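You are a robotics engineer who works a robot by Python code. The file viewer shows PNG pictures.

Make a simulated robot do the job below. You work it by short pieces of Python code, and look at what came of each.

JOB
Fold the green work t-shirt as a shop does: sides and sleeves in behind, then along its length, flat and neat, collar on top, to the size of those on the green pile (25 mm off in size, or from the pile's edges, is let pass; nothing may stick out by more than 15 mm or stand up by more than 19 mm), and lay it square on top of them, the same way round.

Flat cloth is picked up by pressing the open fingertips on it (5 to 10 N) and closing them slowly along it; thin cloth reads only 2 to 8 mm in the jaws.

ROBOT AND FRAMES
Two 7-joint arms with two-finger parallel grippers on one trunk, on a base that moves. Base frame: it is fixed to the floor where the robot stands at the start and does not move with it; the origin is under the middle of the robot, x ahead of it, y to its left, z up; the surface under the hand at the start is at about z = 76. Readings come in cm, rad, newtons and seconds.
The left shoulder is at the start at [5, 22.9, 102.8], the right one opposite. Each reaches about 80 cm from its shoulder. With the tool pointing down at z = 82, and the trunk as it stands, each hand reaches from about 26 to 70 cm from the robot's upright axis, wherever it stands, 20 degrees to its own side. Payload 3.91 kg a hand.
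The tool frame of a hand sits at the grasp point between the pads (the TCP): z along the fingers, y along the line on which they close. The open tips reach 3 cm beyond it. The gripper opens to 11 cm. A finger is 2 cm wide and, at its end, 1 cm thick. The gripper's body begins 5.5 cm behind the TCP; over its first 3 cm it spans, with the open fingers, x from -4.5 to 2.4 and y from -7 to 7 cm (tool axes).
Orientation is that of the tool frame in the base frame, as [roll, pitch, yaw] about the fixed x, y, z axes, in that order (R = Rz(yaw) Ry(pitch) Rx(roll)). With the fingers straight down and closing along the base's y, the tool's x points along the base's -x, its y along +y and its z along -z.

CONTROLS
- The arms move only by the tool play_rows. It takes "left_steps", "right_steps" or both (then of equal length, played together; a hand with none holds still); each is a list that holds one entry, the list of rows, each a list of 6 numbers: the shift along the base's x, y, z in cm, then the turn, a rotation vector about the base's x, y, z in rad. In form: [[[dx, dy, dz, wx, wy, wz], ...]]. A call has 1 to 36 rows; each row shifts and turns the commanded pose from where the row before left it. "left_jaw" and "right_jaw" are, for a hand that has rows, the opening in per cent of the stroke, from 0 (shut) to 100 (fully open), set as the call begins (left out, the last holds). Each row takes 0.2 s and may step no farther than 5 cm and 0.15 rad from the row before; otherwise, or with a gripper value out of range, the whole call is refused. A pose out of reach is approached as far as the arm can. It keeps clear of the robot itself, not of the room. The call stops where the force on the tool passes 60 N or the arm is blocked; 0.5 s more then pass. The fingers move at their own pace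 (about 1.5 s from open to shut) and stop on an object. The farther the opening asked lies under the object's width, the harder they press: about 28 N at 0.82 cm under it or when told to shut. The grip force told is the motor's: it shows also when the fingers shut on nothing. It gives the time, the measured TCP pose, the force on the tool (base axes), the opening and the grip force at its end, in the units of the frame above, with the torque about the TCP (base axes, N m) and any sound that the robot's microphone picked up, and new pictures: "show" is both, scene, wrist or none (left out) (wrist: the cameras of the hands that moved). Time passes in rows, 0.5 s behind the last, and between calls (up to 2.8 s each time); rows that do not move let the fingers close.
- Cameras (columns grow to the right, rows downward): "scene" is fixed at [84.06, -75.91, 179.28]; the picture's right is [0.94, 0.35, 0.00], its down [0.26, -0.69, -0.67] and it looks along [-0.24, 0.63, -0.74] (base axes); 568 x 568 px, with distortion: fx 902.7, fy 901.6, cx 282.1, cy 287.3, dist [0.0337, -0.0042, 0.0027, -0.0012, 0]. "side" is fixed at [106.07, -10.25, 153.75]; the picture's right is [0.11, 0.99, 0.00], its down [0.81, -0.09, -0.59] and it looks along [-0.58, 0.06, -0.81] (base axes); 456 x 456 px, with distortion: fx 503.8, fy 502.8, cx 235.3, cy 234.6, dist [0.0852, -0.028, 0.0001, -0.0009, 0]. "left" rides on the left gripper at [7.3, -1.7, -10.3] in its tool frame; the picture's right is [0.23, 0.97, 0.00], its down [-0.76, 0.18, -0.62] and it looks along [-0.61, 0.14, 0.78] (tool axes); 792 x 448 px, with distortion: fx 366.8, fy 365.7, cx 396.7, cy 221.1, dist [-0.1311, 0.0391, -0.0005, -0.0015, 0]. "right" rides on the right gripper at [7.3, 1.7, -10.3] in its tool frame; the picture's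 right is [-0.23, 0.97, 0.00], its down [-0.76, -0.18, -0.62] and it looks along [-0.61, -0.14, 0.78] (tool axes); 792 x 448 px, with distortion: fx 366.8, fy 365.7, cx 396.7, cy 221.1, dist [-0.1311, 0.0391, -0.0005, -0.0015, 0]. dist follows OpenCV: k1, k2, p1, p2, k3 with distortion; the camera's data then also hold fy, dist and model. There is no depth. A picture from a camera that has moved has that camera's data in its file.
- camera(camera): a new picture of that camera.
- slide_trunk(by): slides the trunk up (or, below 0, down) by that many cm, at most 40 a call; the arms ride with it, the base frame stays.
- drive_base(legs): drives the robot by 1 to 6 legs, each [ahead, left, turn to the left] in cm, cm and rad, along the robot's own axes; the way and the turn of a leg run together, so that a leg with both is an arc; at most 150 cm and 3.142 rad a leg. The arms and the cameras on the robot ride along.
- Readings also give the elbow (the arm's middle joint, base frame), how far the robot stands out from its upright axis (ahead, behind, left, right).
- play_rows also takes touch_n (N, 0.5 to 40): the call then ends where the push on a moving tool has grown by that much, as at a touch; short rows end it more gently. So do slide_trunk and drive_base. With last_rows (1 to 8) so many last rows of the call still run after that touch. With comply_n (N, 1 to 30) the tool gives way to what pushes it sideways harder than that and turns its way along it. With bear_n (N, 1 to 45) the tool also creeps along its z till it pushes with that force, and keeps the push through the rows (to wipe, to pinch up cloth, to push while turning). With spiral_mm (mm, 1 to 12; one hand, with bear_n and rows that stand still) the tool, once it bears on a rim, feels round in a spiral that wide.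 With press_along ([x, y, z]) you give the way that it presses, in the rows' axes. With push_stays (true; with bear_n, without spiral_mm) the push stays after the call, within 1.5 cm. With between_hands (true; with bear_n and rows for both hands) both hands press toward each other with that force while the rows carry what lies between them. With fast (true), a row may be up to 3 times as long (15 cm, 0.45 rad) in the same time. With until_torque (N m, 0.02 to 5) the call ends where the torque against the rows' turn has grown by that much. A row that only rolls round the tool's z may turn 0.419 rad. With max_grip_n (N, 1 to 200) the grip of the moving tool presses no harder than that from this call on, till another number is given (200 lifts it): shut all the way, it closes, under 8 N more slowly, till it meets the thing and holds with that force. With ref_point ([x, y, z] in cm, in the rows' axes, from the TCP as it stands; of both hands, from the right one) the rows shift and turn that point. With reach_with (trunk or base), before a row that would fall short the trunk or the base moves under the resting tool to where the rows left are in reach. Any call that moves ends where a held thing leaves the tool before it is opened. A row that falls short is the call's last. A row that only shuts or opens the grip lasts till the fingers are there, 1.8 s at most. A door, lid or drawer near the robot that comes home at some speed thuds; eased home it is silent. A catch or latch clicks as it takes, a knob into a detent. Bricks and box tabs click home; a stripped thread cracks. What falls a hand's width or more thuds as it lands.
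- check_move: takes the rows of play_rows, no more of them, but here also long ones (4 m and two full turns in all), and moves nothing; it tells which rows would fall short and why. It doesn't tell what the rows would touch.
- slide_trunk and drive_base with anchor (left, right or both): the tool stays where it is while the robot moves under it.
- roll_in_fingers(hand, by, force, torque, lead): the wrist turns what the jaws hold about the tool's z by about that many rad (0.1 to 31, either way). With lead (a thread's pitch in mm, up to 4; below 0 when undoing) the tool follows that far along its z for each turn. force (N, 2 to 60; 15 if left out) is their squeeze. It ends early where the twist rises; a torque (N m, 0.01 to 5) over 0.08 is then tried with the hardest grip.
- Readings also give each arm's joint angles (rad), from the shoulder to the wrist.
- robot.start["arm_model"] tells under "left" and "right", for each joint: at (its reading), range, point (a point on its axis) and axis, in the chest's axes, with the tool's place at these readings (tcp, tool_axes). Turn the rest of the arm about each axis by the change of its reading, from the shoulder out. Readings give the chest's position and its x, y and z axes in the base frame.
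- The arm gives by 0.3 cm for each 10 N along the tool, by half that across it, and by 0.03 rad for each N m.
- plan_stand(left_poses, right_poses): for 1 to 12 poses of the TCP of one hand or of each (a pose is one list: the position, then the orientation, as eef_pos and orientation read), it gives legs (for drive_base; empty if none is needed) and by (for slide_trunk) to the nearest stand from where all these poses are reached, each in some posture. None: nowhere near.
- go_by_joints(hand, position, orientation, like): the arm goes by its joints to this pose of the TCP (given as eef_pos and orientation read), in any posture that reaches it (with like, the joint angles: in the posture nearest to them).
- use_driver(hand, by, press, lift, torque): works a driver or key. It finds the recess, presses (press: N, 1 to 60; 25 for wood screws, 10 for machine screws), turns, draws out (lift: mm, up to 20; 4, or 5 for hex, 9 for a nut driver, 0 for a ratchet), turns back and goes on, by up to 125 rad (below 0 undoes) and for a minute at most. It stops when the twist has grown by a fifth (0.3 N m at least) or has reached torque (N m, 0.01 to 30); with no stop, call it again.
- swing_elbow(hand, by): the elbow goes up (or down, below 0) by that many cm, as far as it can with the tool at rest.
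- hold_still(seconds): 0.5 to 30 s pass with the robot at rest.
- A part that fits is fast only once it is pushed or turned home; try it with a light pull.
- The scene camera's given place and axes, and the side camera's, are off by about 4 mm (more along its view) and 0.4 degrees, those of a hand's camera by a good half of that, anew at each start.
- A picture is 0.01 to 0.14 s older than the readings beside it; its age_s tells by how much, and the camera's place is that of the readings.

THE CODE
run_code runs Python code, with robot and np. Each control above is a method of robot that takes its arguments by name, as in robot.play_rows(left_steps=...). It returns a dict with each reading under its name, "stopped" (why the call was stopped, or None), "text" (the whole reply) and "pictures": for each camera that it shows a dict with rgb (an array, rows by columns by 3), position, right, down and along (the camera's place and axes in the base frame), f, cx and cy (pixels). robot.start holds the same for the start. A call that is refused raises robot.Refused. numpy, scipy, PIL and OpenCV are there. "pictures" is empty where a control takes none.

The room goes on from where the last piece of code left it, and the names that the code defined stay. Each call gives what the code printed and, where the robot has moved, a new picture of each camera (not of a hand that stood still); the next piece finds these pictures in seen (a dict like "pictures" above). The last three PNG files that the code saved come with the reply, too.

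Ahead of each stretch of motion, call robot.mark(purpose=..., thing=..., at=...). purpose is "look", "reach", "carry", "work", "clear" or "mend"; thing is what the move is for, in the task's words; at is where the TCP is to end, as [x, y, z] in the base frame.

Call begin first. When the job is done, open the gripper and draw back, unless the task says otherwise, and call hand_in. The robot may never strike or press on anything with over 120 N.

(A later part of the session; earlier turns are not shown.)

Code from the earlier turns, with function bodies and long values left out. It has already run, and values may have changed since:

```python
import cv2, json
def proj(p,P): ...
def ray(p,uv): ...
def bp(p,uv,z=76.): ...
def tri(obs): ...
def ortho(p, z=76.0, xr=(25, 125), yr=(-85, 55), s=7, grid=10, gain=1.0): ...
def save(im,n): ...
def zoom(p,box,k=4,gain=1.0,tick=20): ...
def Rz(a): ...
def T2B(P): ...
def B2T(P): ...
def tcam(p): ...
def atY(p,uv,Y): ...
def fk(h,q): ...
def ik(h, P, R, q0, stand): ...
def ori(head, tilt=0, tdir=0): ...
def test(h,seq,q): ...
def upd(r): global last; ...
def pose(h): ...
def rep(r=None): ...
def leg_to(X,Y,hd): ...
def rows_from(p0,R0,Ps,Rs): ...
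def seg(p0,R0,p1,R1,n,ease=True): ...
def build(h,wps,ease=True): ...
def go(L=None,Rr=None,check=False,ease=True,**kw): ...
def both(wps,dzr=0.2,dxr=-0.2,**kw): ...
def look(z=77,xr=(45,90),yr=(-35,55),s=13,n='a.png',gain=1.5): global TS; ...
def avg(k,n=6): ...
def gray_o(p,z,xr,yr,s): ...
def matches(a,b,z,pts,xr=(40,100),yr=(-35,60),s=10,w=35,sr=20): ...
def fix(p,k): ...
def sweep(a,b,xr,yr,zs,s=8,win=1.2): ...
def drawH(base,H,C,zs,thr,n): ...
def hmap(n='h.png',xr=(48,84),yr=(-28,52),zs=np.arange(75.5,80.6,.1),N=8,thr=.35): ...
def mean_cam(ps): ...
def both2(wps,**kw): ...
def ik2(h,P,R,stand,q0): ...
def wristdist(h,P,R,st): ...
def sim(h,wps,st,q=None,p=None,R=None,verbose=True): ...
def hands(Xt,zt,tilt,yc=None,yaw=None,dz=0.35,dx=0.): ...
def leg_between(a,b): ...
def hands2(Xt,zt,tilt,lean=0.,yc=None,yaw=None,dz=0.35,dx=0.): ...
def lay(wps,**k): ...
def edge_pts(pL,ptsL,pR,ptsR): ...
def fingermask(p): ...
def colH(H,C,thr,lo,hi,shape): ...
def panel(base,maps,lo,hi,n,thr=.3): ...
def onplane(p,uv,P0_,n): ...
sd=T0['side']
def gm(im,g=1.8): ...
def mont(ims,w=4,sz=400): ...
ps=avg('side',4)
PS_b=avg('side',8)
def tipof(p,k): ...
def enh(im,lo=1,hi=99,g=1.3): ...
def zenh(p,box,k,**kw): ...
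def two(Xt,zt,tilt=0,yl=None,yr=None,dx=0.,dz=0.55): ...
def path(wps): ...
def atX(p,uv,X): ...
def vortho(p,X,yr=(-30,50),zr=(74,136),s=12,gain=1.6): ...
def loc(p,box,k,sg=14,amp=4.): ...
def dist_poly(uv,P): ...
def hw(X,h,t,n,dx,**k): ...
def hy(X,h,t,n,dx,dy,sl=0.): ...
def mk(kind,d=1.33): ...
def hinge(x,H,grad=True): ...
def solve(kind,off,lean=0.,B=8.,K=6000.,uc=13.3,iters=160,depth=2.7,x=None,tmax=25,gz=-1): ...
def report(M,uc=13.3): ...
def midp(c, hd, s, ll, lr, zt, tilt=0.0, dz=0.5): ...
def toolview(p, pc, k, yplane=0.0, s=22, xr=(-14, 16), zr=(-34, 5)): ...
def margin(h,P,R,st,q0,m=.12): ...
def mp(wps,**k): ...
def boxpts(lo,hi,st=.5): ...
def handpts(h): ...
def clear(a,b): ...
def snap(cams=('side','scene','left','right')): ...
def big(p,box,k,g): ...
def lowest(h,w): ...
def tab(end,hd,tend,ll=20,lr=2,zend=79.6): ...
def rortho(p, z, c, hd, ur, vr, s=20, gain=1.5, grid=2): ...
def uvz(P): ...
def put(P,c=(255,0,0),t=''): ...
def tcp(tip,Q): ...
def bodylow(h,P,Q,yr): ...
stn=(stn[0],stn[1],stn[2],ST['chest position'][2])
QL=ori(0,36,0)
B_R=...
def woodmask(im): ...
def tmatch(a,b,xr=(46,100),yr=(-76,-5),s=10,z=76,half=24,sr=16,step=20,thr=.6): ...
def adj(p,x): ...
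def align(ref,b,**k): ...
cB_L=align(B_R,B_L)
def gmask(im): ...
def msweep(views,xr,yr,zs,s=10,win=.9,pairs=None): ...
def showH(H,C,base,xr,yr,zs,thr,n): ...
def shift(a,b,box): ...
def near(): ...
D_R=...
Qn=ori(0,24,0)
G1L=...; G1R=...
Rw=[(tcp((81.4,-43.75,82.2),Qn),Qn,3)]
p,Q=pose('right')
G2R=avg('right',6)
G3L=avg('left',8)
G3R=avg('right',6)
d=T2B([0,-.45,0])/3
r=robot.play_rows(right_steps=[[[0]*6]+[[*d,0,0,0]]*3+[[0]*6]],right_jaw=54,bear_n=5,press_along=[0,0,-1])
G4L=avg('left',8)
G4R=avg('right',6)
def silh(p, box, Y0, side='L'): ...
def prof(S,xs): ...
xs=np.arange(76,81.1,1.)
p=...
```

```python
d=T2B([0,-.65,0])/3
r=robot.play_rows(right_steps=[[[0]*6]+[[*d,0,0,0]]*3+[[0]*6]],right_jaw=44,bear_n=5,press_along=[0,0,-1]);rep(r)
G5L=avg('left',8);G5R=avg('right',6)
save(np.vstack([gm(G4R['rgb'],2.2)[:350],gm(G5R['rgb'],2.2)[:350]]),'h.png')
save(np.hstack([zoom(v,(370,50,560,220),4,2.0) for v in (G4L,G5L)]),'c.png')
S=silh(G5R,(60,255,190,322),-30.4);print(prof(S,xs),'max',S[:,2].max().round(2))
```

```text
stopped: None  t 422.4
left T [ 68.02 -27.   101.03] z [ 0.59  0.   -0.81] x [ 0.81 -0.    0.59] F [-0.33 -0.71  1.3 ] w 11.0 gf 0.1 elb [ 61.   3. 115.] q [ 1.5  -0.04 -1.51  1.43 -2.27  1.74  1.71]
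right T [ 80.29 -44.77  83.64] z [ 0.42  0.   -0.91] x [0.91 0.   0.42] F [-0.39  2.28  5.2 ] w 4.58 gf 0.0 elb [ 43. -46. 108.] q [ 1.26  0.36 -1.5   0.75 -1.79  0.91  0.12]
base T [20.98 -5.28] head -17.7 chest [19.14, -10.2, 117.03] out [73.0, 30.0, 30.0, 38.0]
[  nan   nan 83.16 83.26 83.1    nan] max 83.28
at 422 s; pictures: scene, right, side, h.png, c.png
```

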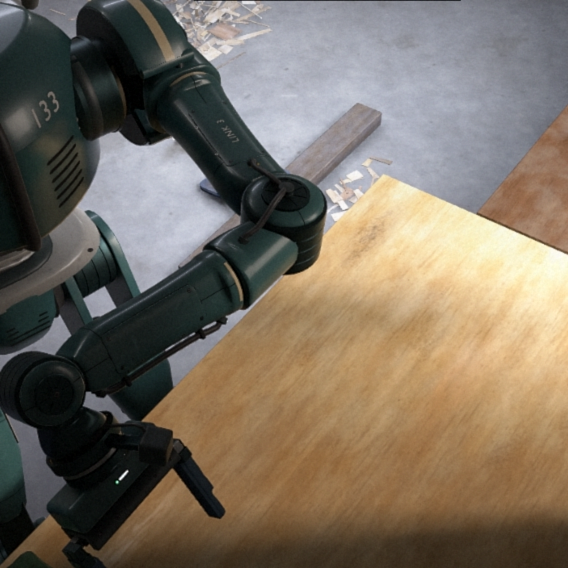

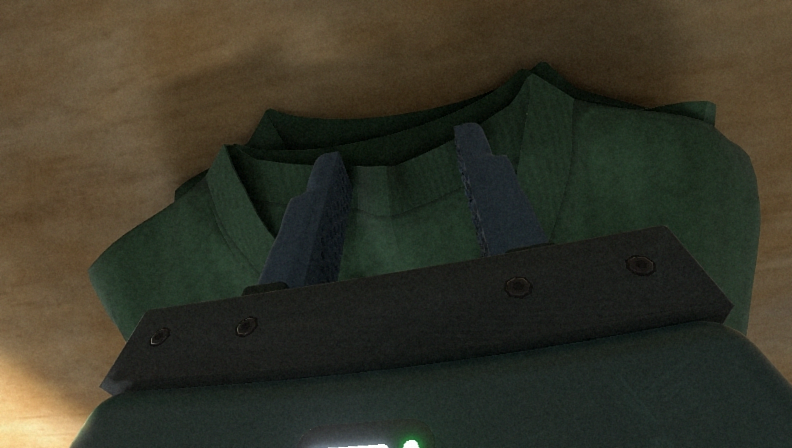

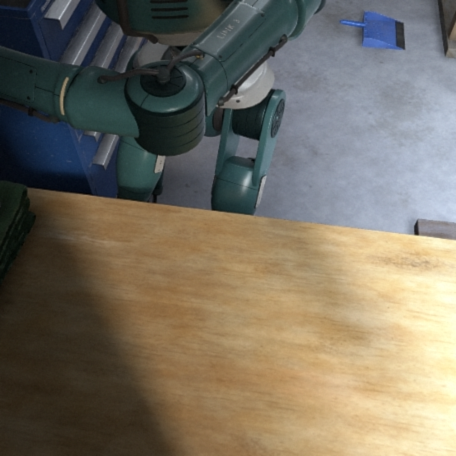

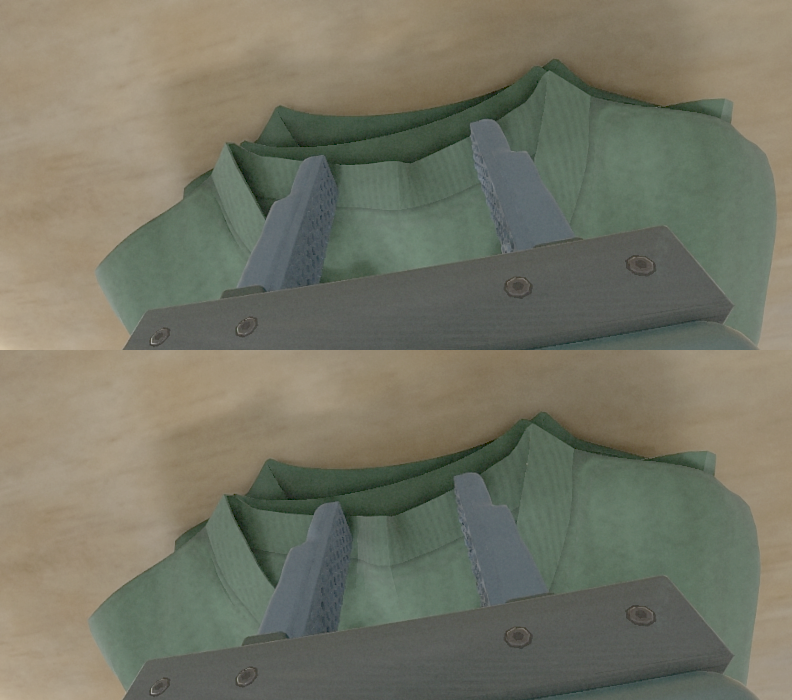

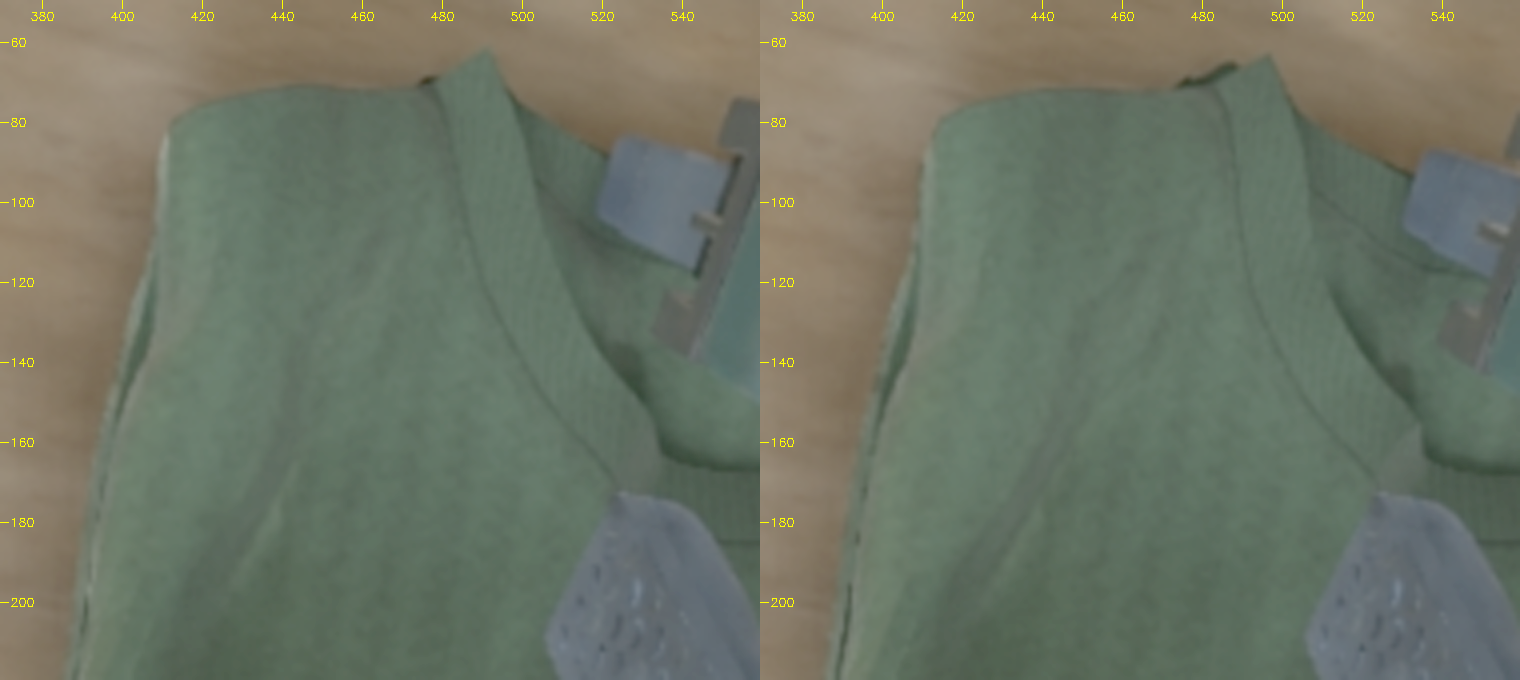

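```python
p,Q=pose('right')
Rw=[(p+np.array([0,0,1.2]),Qn,3),(p+np.array([-.5,0,4]),Qn,3)]
robot.mark(purpose="clear",thing="green work t-shirt",at=T2B([68.5,-53,101]).tolist())
r=go(None,Rw)
G6R=avg('right',8);G6L=avg('left',8)
S=silh(G6R,(100,205,230,300),-30.4);print(prof(S,xs),'max',S[:,2].max().round(2))
save(np.vstack([gm(G1R['rgb'],2.2)[:350],gm(G6R['rgb'],2.2)[:350]]),'h.png')
save(np.hstack([zoom(v,(370,50,560,220),4,2.0) for v in (G1L,G6L)]),'c.png')
print(tri([(G5R,(89,272)),(G5L,(413,82))]),tri([(G3R,(98,270)),(G3L,(410,81))]))
```

```text
stopped: None  t 424.2
left T [ 68.05 -27.04 101.  ] z [ 0.58  0.   -0.81] x [ 0.81 -0.    0.58] F [-0.31 -0.8   1.6 ] w 11.0 gf 0.1 elb [ 61.   3. 115.] q [ 1.5  -0.04 -1.51  1.43 -2.27  1.74  1.71]
right T [ 79.73 -44.89  87.38] z [ 0.4   0.   -0.92] x [ 0.92 -0.    0.4 ] F [-0.05  0.19  0.2 ] w 4.88 gf 0.0 elb [ 43. -47. 110.] q [ 1.32  0.42 -1.49  0.87 -1.79  1.    0.17]
base T [20.98 -5.29] head -17.7 chest [19.17, -10.25, 117.03] out [73.0, 30.0, 30.0, 40.0]
[82.84 83.07 83.33 83.51 83.2    nan] max 83.54
(array([ 79.35, -29.  ,  81.91]), [array([4.5, 3.5]), array([-0.5, -3.1])]) (array([ 79.34, -28.72,  81.99]), [array([4.5, 3.5]), array([-0.5, -3. ])])
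at 424 s; pictures: scene, right, side, h.png, c.png
```

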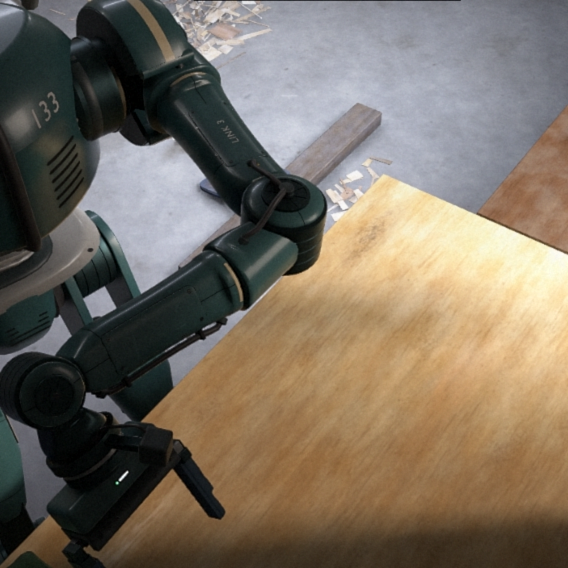

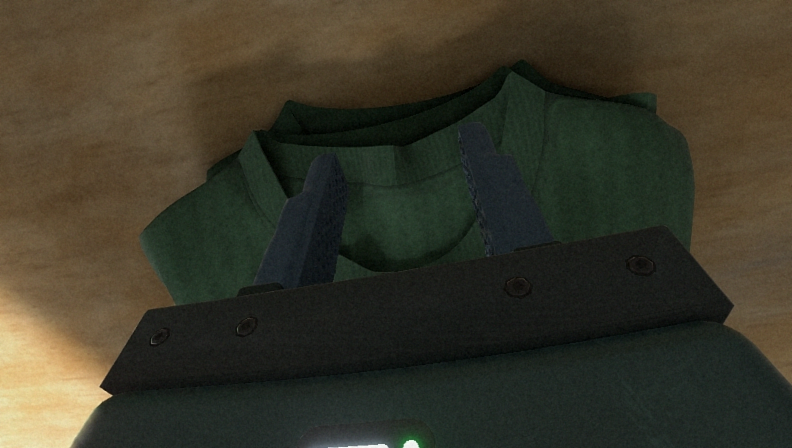

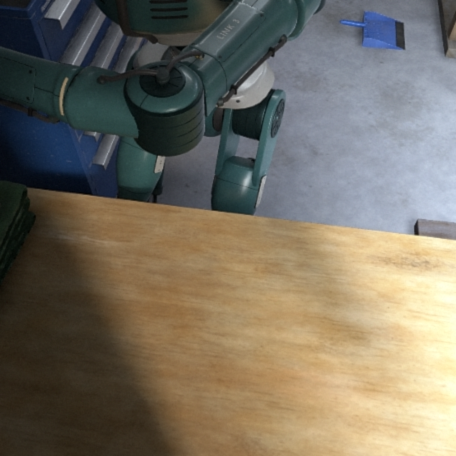

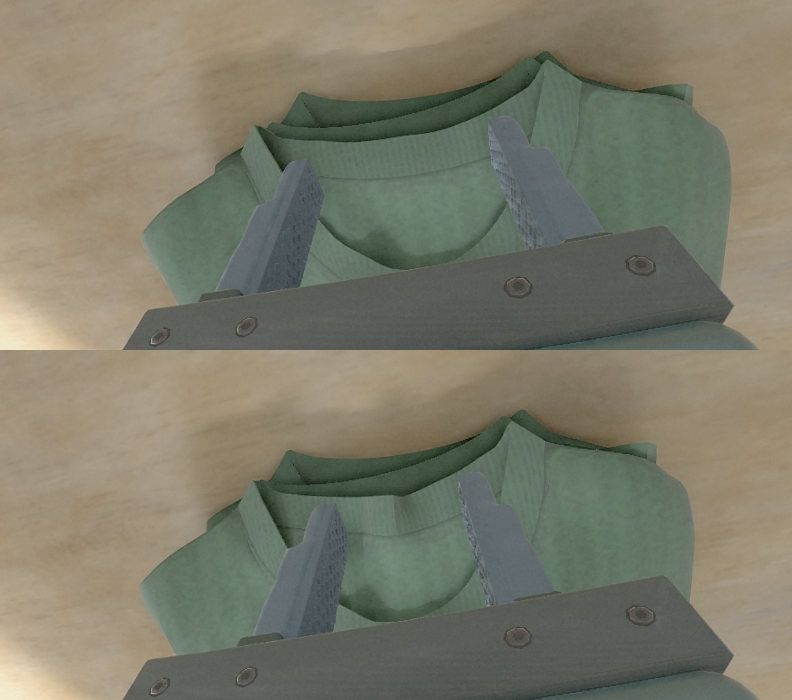

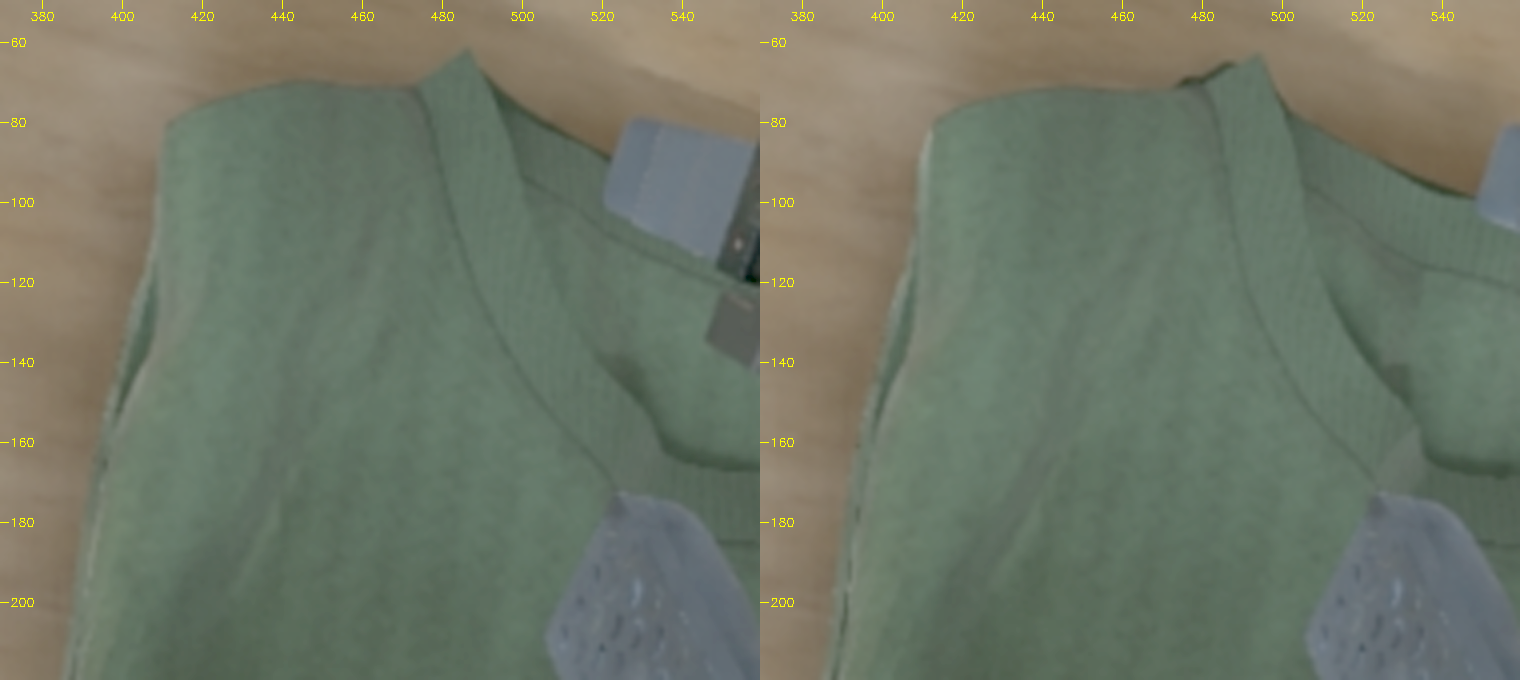

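```python
Qv=ori(0,34,0)
R1=[((72,-46,101),Qv,8)];L1=[((66,-24,102),QL,8)]
c=go(L1,R1,check=True);print(clear((np.array(L1[0][0]),QL),(np.array(R1[0][0]),Qv)))
robot.mark(purpose="clear",thing="green work t-shirt",at=T2B([55,-45,103]).tolist())
r=go(L1,R1,right_jaw=100);E1=avg('right',12);E1L=avg('left',12)
R2=[((63.5,-45.5,102),Qv,5)];L2=[((59,-22,103),QL,5)]
c=go(L2,R2,check=True);sim('right',R2,stn)
if 'every row is in reach' in c['text']:
    r=go(L2,R2);E2=avg('right',12);E2L=avg('left',12)
    save(np.vstack([gm(E1['rgb'],2.2)[:330],gm(E2['rgb'],2.2)[:330]]),'h.png')
    R3=[((55,-45,103),Qv,5)];L3=[((52,-20,104),QL,5)]
    c=go(L3,R3,check=True);sim('right',R3,stn);sim('left',L3,stn)
```

```text
every row is in reach
8.002208905840323
stopped: None  t 426.3
left T [ 66.   -24.05 102.  ] z [ 0.58 -0.   -0.81] x [ 0.81 -0.    0.58] F [-0.21 -0.37  1.2 ] w 11.0 gf 0.1 elb [ 62.   5. 117.] q [ 1.55  0.04 -1.54  1.62 -2.19  1.77  1.81]
right T [ 72.01 -45.99 101.02] z [ 0.56  0.   -0.83] x [ 0.83 -0.    0.56] F [-0.19 -0.05  0.  ] w 10.98 gf 0.0 elb [ 33. -56. 115.] q [ 1.47  0.85 -1.44  1.57 -1.89  1.09  0.47]
base T [20.98 -5.28] head -17.7 chest [19.17, -10.24, 116.99] out [65.0, 30.0, 30.0, 51.0]
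every row is in reach
right [ 63.5 -45.5 102. ] err 0.0 [ 1.47  1.09 -1.42  1.93 -1.91  1.13  0.59] elb [ 26. -59. 116.]
stopped: None  t 427.8
left T [ 59.05 -21.94 102.97] z [ 0.59 -0.   -0.81] x [ 0.81 -0.    0.59] F [-0.43 -0.73  1.1 ] w 11.0 gf 0.1 elb [ 61.   5. 123.] q [ 1.77  0.01 -1.7   1.84 -1.95  1.74  2.12]
right T [ 63.49 -45.51 101.92] z [ 0.56 -0.   -0.83] x [0.83 0.01 0.56] F [ 0.03 -0.1   0.3 ] w 10.98 gf 0.0 elb [ 26. -59. 116.] q [ 1.49  1.1  -1.45  1.93 -1.9   1.12  0.58]
base T [20.98 -5.29] head -17.7 chest [19.16, -10.24, 117.07] out [57.0, 30.0, 30.0, 56.0]
every row is in reach
right [ 55. -45. 103.] err 0.0 [ 1.5   1.34 -1.43  2.23 -1.88  1.15  0.64] elb [ 18. -60. 117.]
left [ 52. -20. 104.] err 0.0 [ 1.79 -0.05 -1.63  2.01 -1.85  1.86  2.32] elb [ 60.   2. 124.]
at 428 s; pictures: scene, right, left, side, h.png
```

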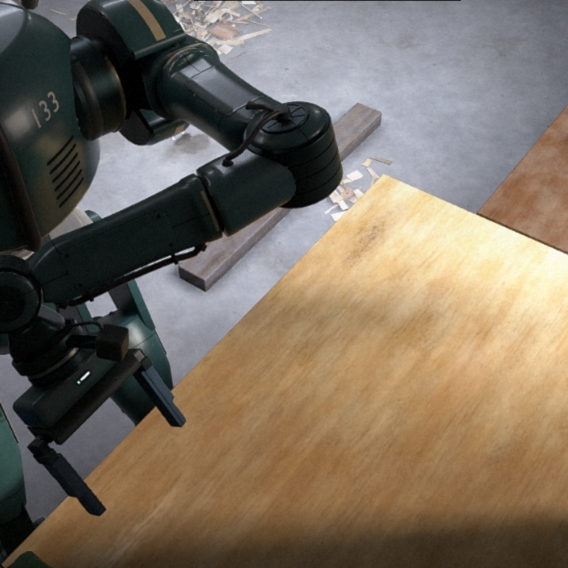

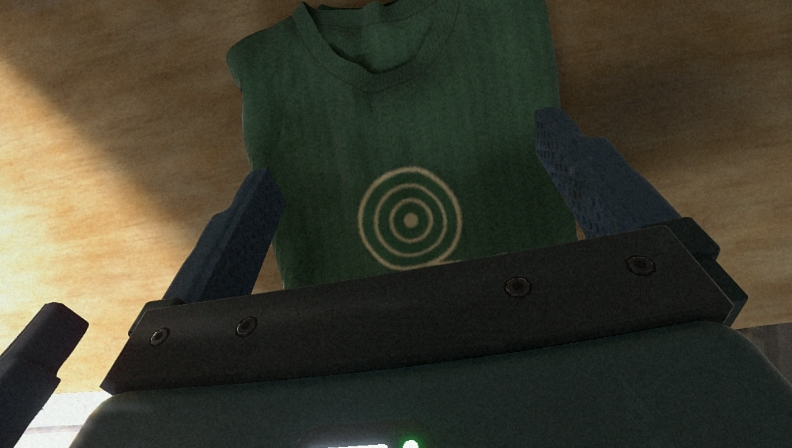

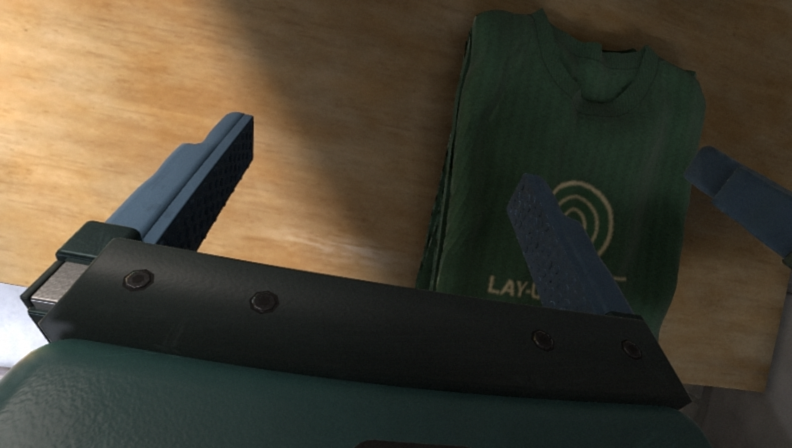

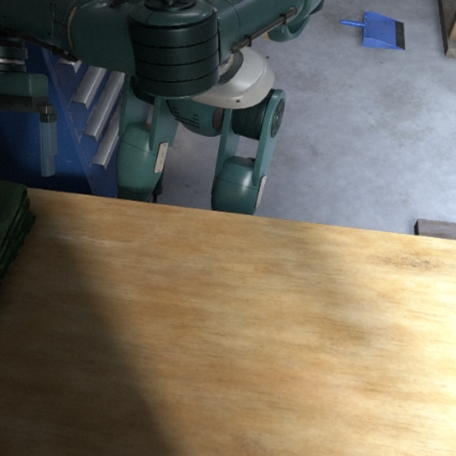

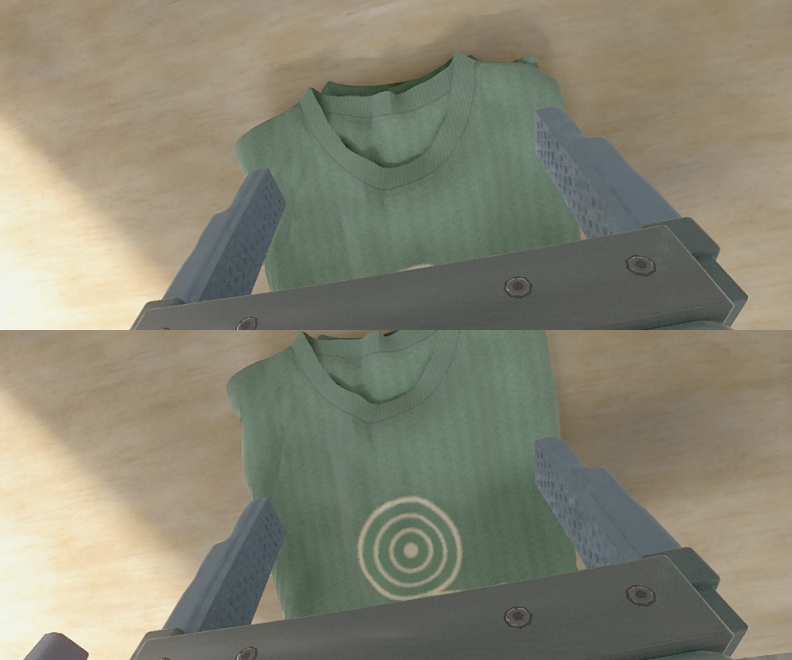

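```python
r=go(L3,R3);E3=avg('right',12);E3L=avg('left',12)
cE1=align(B_R,E1);cE2=align(cE1,E2);cE3=align(cE2,E3,xr=(45,85),thr=.5)
cE1L=align(cB_L,E1L);cE2L=align(cE1L,E2L);cE3L=align(cE2L,E3L,xr=(45,85),thr=.5)
xr,yr=(46,86),(-62,-26);zs=np.arange(79,85.1,.1)
H,C=msweep([cE1,cE2,cE3],xr,yr,zs,win=.8);showH(H,C,cE2,xr,yr,zs,.25,'h.png')
H2,C2=msweep([cE1L,cE2L,cE3L],xr,yr,zs,win=.8);showH(H2,C2,cE2L,xr,yr,zs,.25,'h2.png')
save(np.hstack([ortho(v,81.5,(44,86),(-63,-26),16,2,2.1) for v in (cE2L,cE3L,cE3)]),'o.png')
```

```text
stopped: None  t 429.3
left T [ 51.92 -19.93 103.95] z [ 0.59 -0.   -0.81] x [ 0.81 -0.    0.59] F [-0.72 -0.81  1.4 ] w 11.0 gf 0.0 elb [ 59.   2. 129.] q [ 1.97 -0.08 -1.74  2.01 -1.73  1.68  2.37]
right T [ 54.92 -45.03 103.04] z [ 0.56  0.   -0.83] x [ 0.83 -0.01  0.56] F [-0.02 -0.73  0.2 ] w 10.98 gf 0.2 elb [ 18. -60. 117.] q [ 1.5   1.36 -1.42  2.23 -1.87  1.14  0.64]
base T [20.98 -5.28] head -17.7 chest [19.16, -10.24, 117.03] out [49.0, 30.0, 30.0, 59.0]
116 dpos [ 0.04 -0.06 -0.13] drot [0.01 0.01 0.09] med res px 0.17
59 dpos [-0.03  0.08 -0.14] drot [-0.05 -0.06 -0.06] med res px 0.1
63 dpos [-0.07  0.2  -0.15] drot [-0.08 -0.14 -0.2 ] med res px 0.11
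115 dpos [ 0.44 -0.84 -0.25] drot [ 0.09 -0.61 -0.17] med res px 0.1
75 dpos [ 0.63 -0.77 -0.33] drot [ 0.04 -0.79 -0.22] med res px 0.12
66 dpos [ 0.86 -0.7  -0.42] drot [-0.11 -0.89 -0.32] med res px 0.1
at 429 s; pictures: scene, right, left, side, h.png, h2.png, o.png
```

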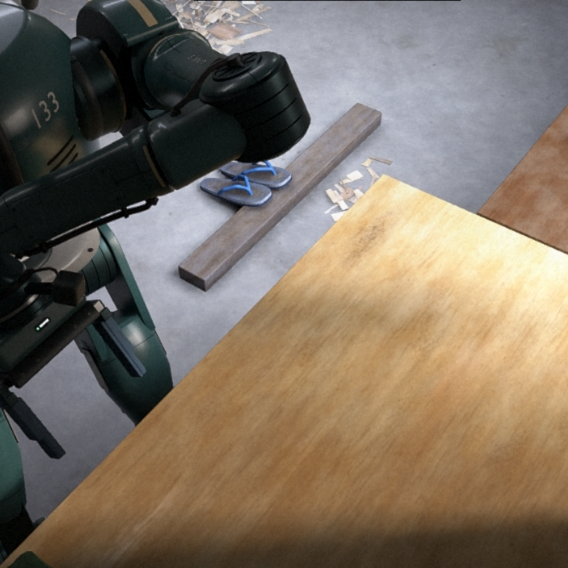

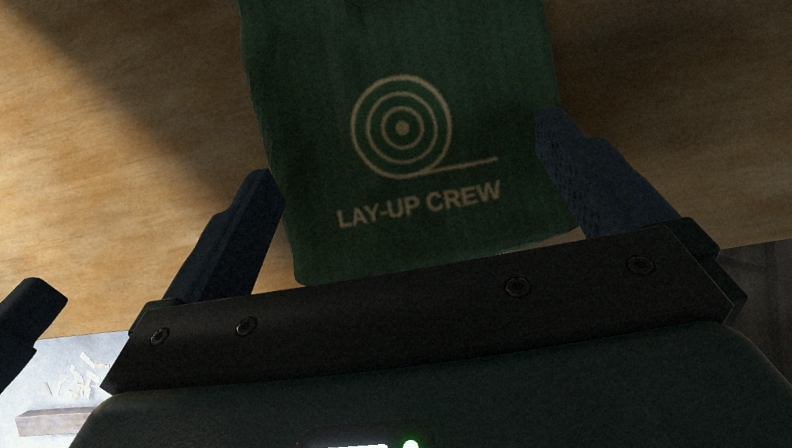

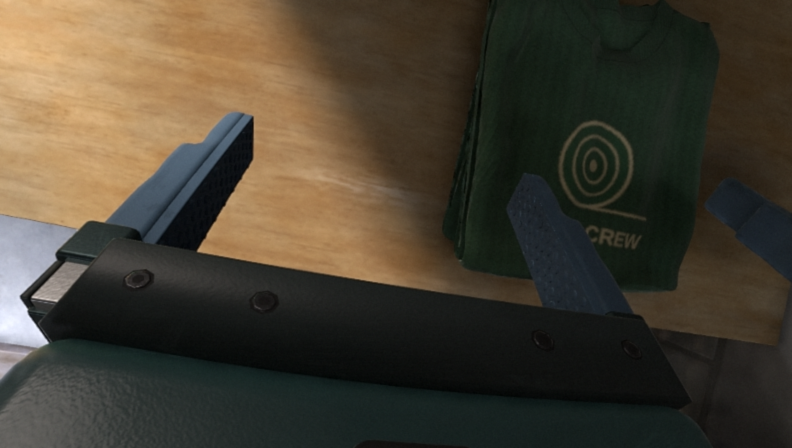

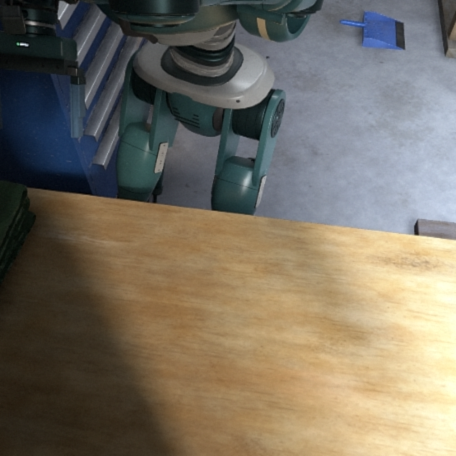

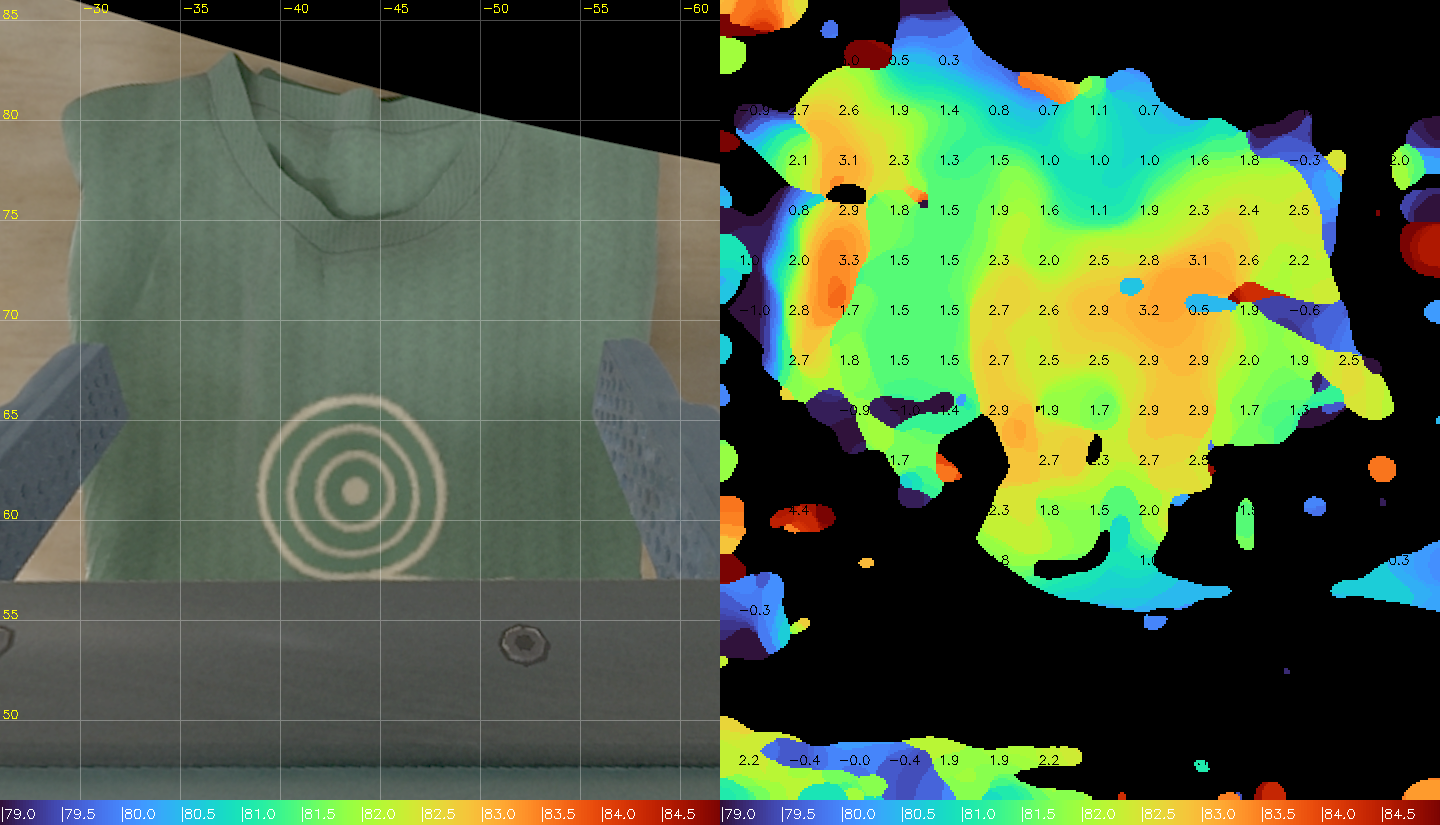

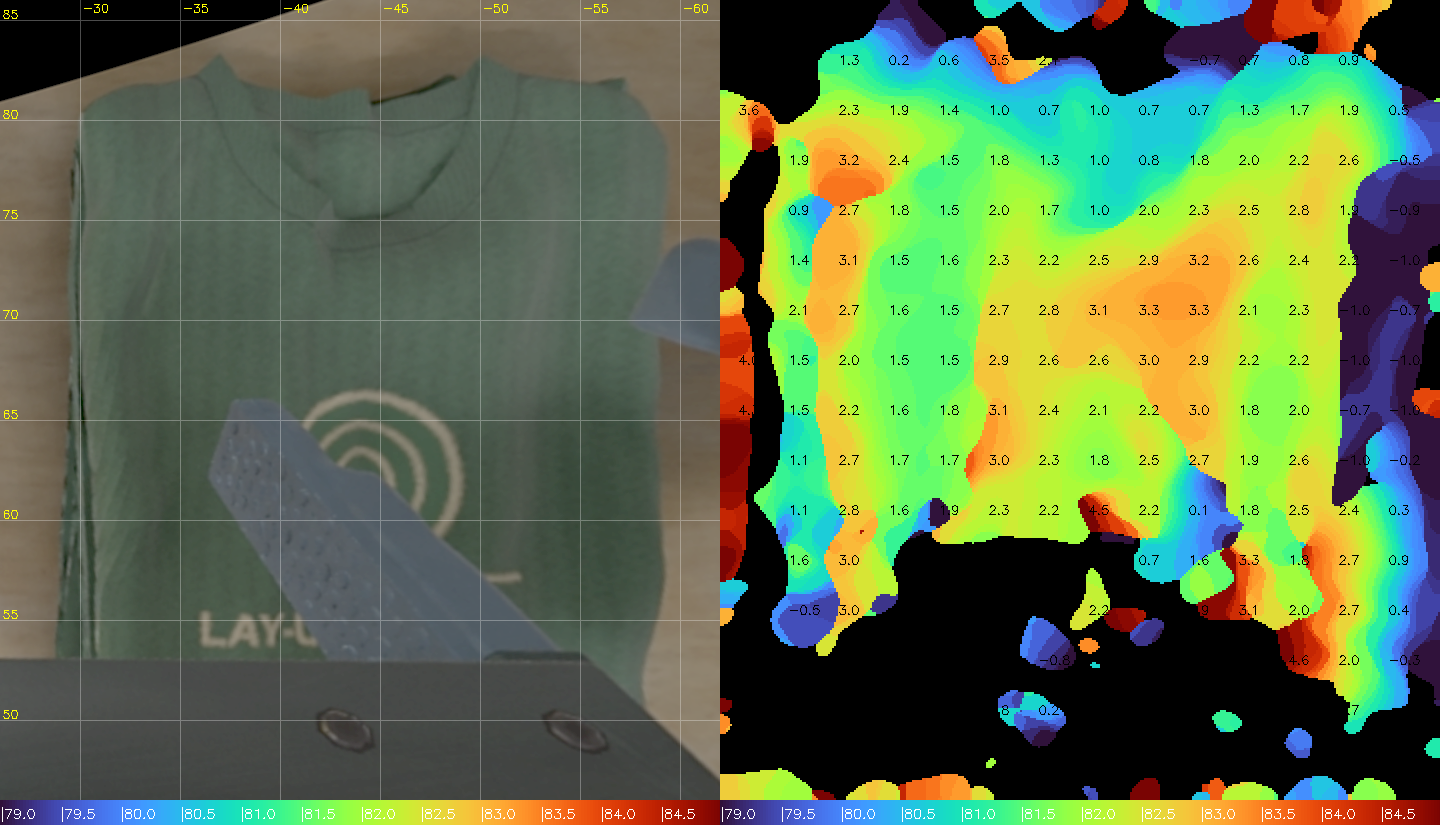

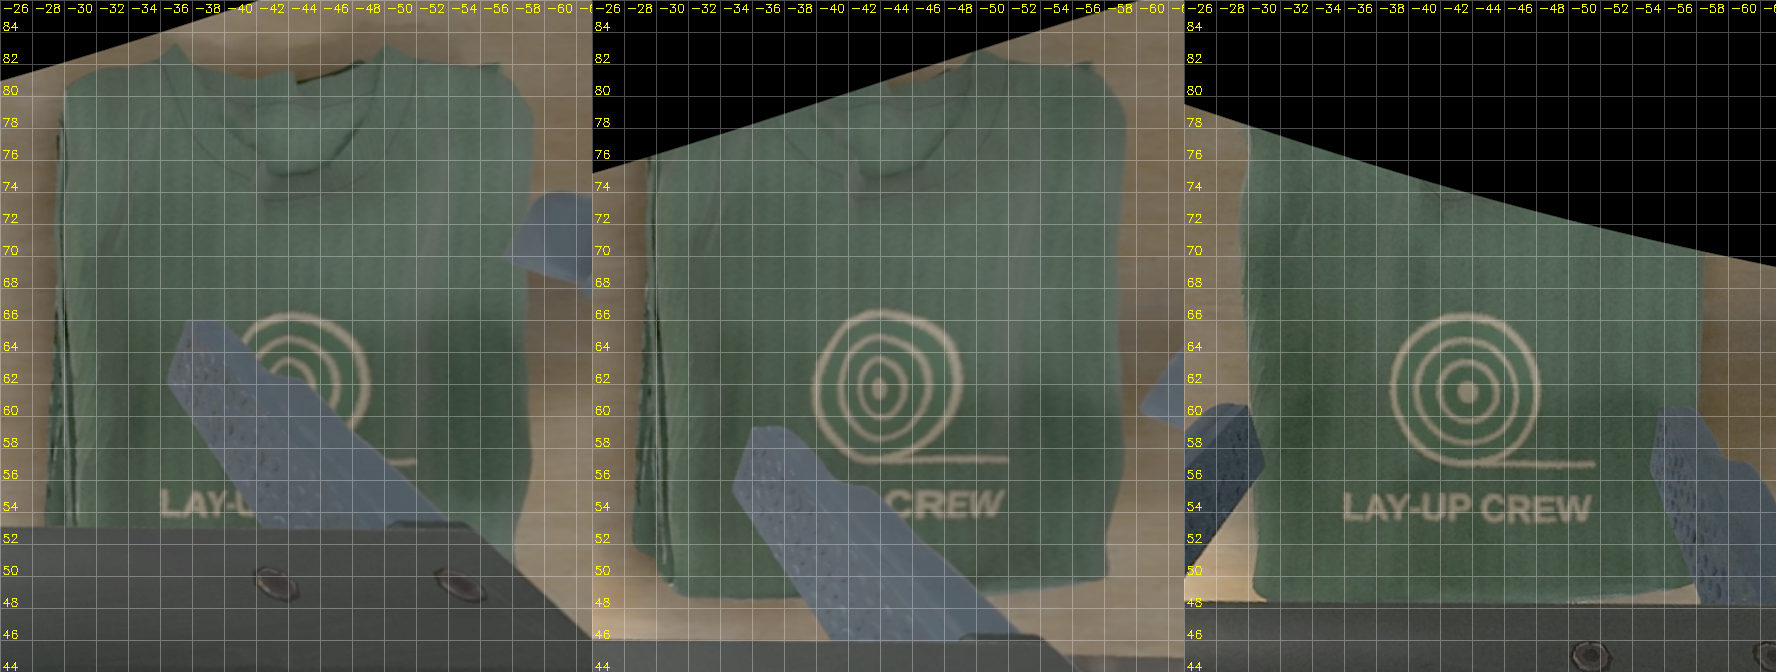

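```python
now=avg('side',8)
for nm,old in(('PS_b',PS_b),('ps',ps),('sd',sd)):
    print(nm,'chest',shift(old,now,(60,140,115,190)),'pile foot',shift(old,now,(2,225,40,285)),'dustpan',shift(old,now,(340,5,410,55)))
save(np.hstack([zoom(v,(0,100,140,300),4,1.8) for v in (PS_b,ps,now)]),'c.png')
m=(C2>.25)&(H2>80.3)&(H2<84);print('top median %.2f, 99th percentile %.2f'%(np.median(H2[m]),np.percentile(H2[m],99)))
rep()
```

```text
PS_b chest [0.13 0.06] pile foot [0.23 0.13] dustpan [ 0.02 -0.03]
ps chest [ 0.04 -0.05] pile foot [  6.04 -17.69] dustpan [ 0.11 -0.05]
sd chest [-0.01  0.05] pile foot [ 0.18 -0.05] dustpan [-0.13 -0.31]
top median 82.10, 99th percentile 83.90
left T [ 51.92 -19.93 103.95] z [ 0.59 -0.   -0.81] x [ 0.81 -0.    0.59] F [-0.72 -0.81  1.4 ] w 11.0 gf 0.0 elb [ 59.   2. 129.] q [ 1.97 -0.08 -1.74  2.01 -1.73  1.68  2.37]
right T [ 54.92 -45.03 103.04] z [ 0.56  0.   -0.83] x [ 0.83 -0.01  0.56] F [-0.02 -0.73  0.2 ] w 10.98 gf 0.2 elb [ 18. -60. 117.] q [ 1.5   1.36 -1.42  2.23 -1.87  1.14  0.64]
base T [20.98 -5.28] head -17.7 chest [19.16, -10.24, 117.03] out [49.0, 30.0, 30.0, 59.0]
at 429 s; pictures: c.png
```

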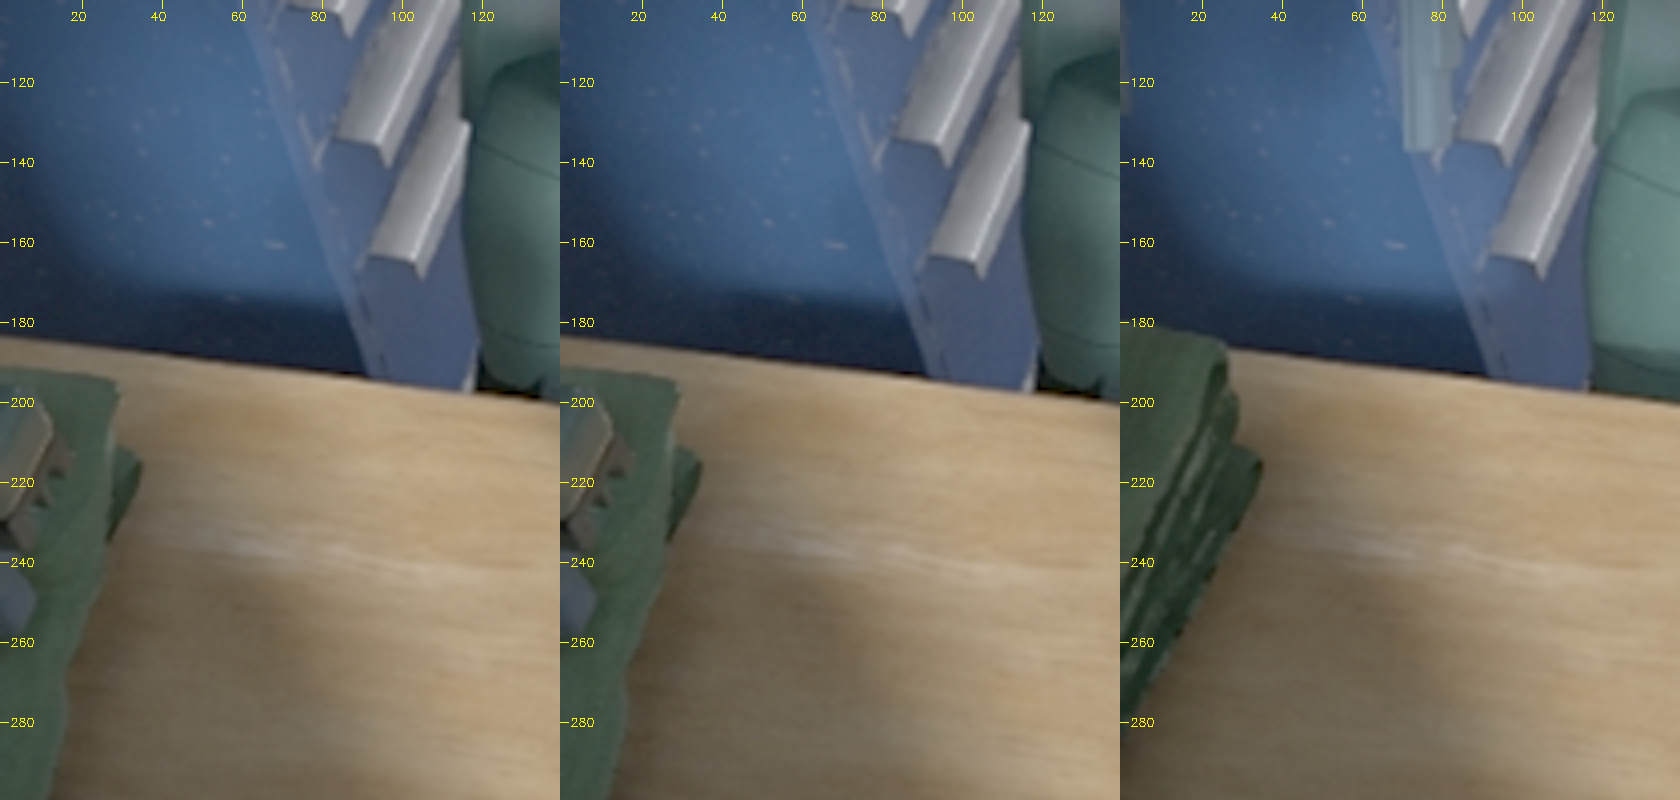

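```python
polyR=[[(260,165),(290,200),(252,296),(158,306),(205,218)],[(530,104),(560,102),(612,135),(692,220),(585,242),(532,150)],[(0,260),(140,305),(668,220),(792,240),(792,448),(0,448)]]
polyL=[[(238,108),(259,112),(259,160),(202,254),(100,228),(170,145)],[(520,170),(548,172),(590,220),(648,320),(538,312),(502,208)],[(0,220),(115,232),(648,316),(792,330),(792,448),(0,448)]]
def masked(p,polys):
    q=dict(p);m=np.zeros(p['rgb'].shape[:2],np.uint8)
    for a in polys: cv2.fillPoly(m,[np.array(a,np.int32)],1)
    q['mask']=1-cv2.dilate(m,np.ones((7,7),np.uint8));return q
def msweep2(views,xr,yr,zs,s=10,win=.9):
    G=lambda x:cv2.GaussianBlur(x,(0,0),s*win);sc=[];dn=[]
    for z in zs:
        gs=[];mk=[]
        for v in views:
            f=ortho(v,z,xr,yr,s,0).astype(np.float32);q=dict(v);q['rgb']=np.dstack([v['mask']*255]*3).astype(np.uint8)
            m=(ortho(q,z,xr,yr,s,0)[...,0]>200)&(cv2.GaussianBlur(f[...,1]-f[...,0],(0,0),1.5)>0)|((ortho(q,z,xr,yr,s,0)[...,0]>200)&(cv2.GaussianBlur(f[...,1]-f[...,0],(0,0),8)>2))
            m=cv2.erode(m.astype(np.uint8),np.ones((5,5),np.uint8)).astype(np.float32)
            g=np.log(f.mean(2)+8);B=lambda x,k:cv2.GaussianBlur(x*m,(0,0),k)/(cv2.GaussianBlur(m,(0,0),k)+1e-4)
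            g=B(g,s*.1)-B(g,s*.4);gs.append(m*g/np.sqrt(B(g*g,s*.4)+1e-6));mk.append(m)
        num=0;den=0
        for i in range(len(views)):
            for j in range(i): num=num+G(gs[i]*gs[j]);den=den+np.sqrt(G(gs[i]**2*mk[j])*G(gs[j]**2*mk[i])+1e-9)
        sc.append(num/(den+.35))
    sc=np.array(sc);return np.array(zs)[sc.argmax(0)],sc.max(0)
vs=[masked(v,polyR) for v in (cE1,cE2,cE3)]+[masked(v,polyL) for v in (cE1L,cE2L,cE3L)]
H3,C3=msweep2(vs,xr,yr,zs,win=.9);showH(H3,C3,cE3,xr,yr,zs,.15,'h.png')
m=C3>.25;print(np.percentile(H3[m],[5,50,95,99,99.8]).round(2))
```

```text
[79.5 81.9 83.5 84.6 85. ]
at 429 s; pictures: h.png
```

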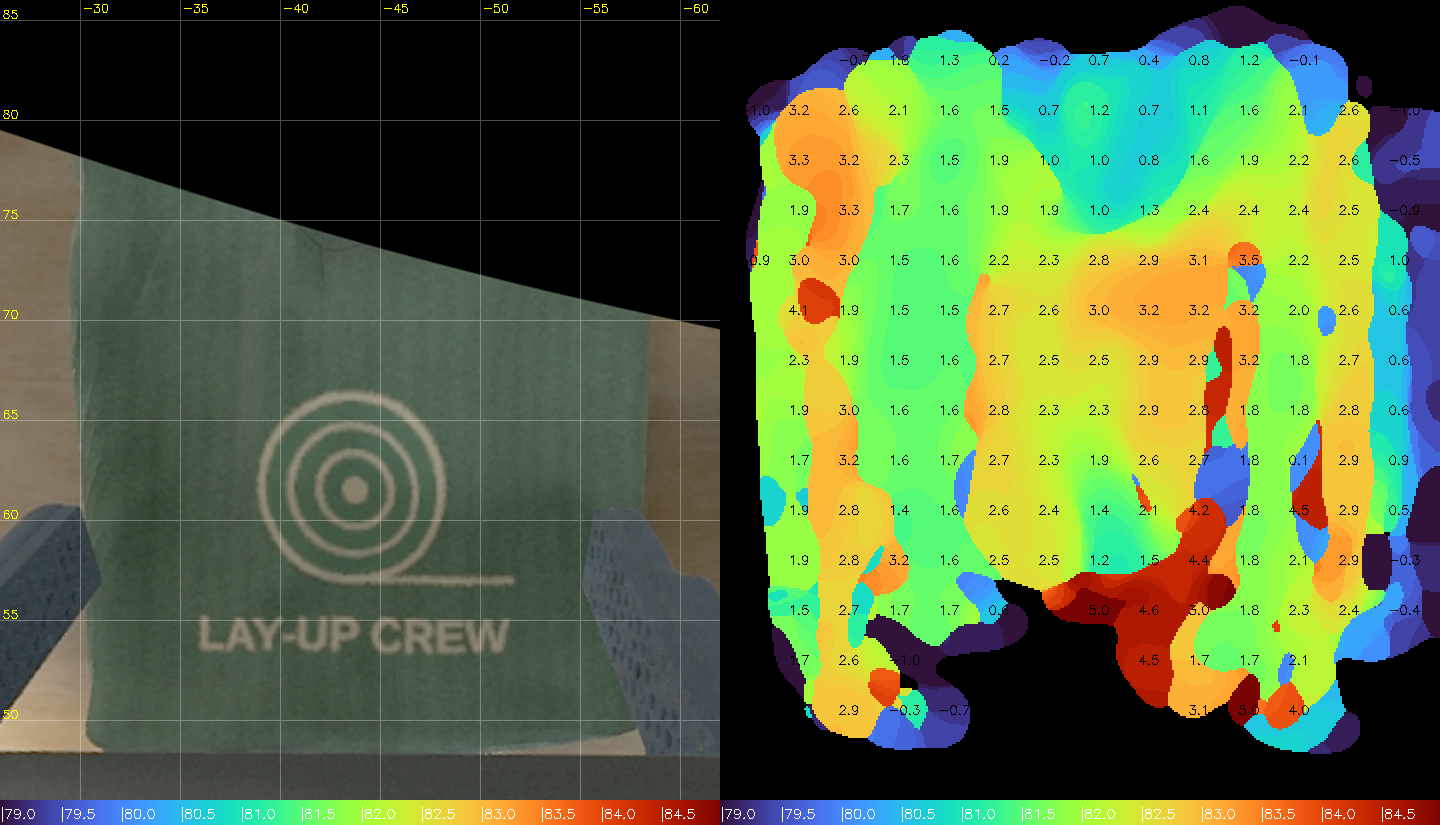

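Request:
hand_in()

```text
Handed in.
```

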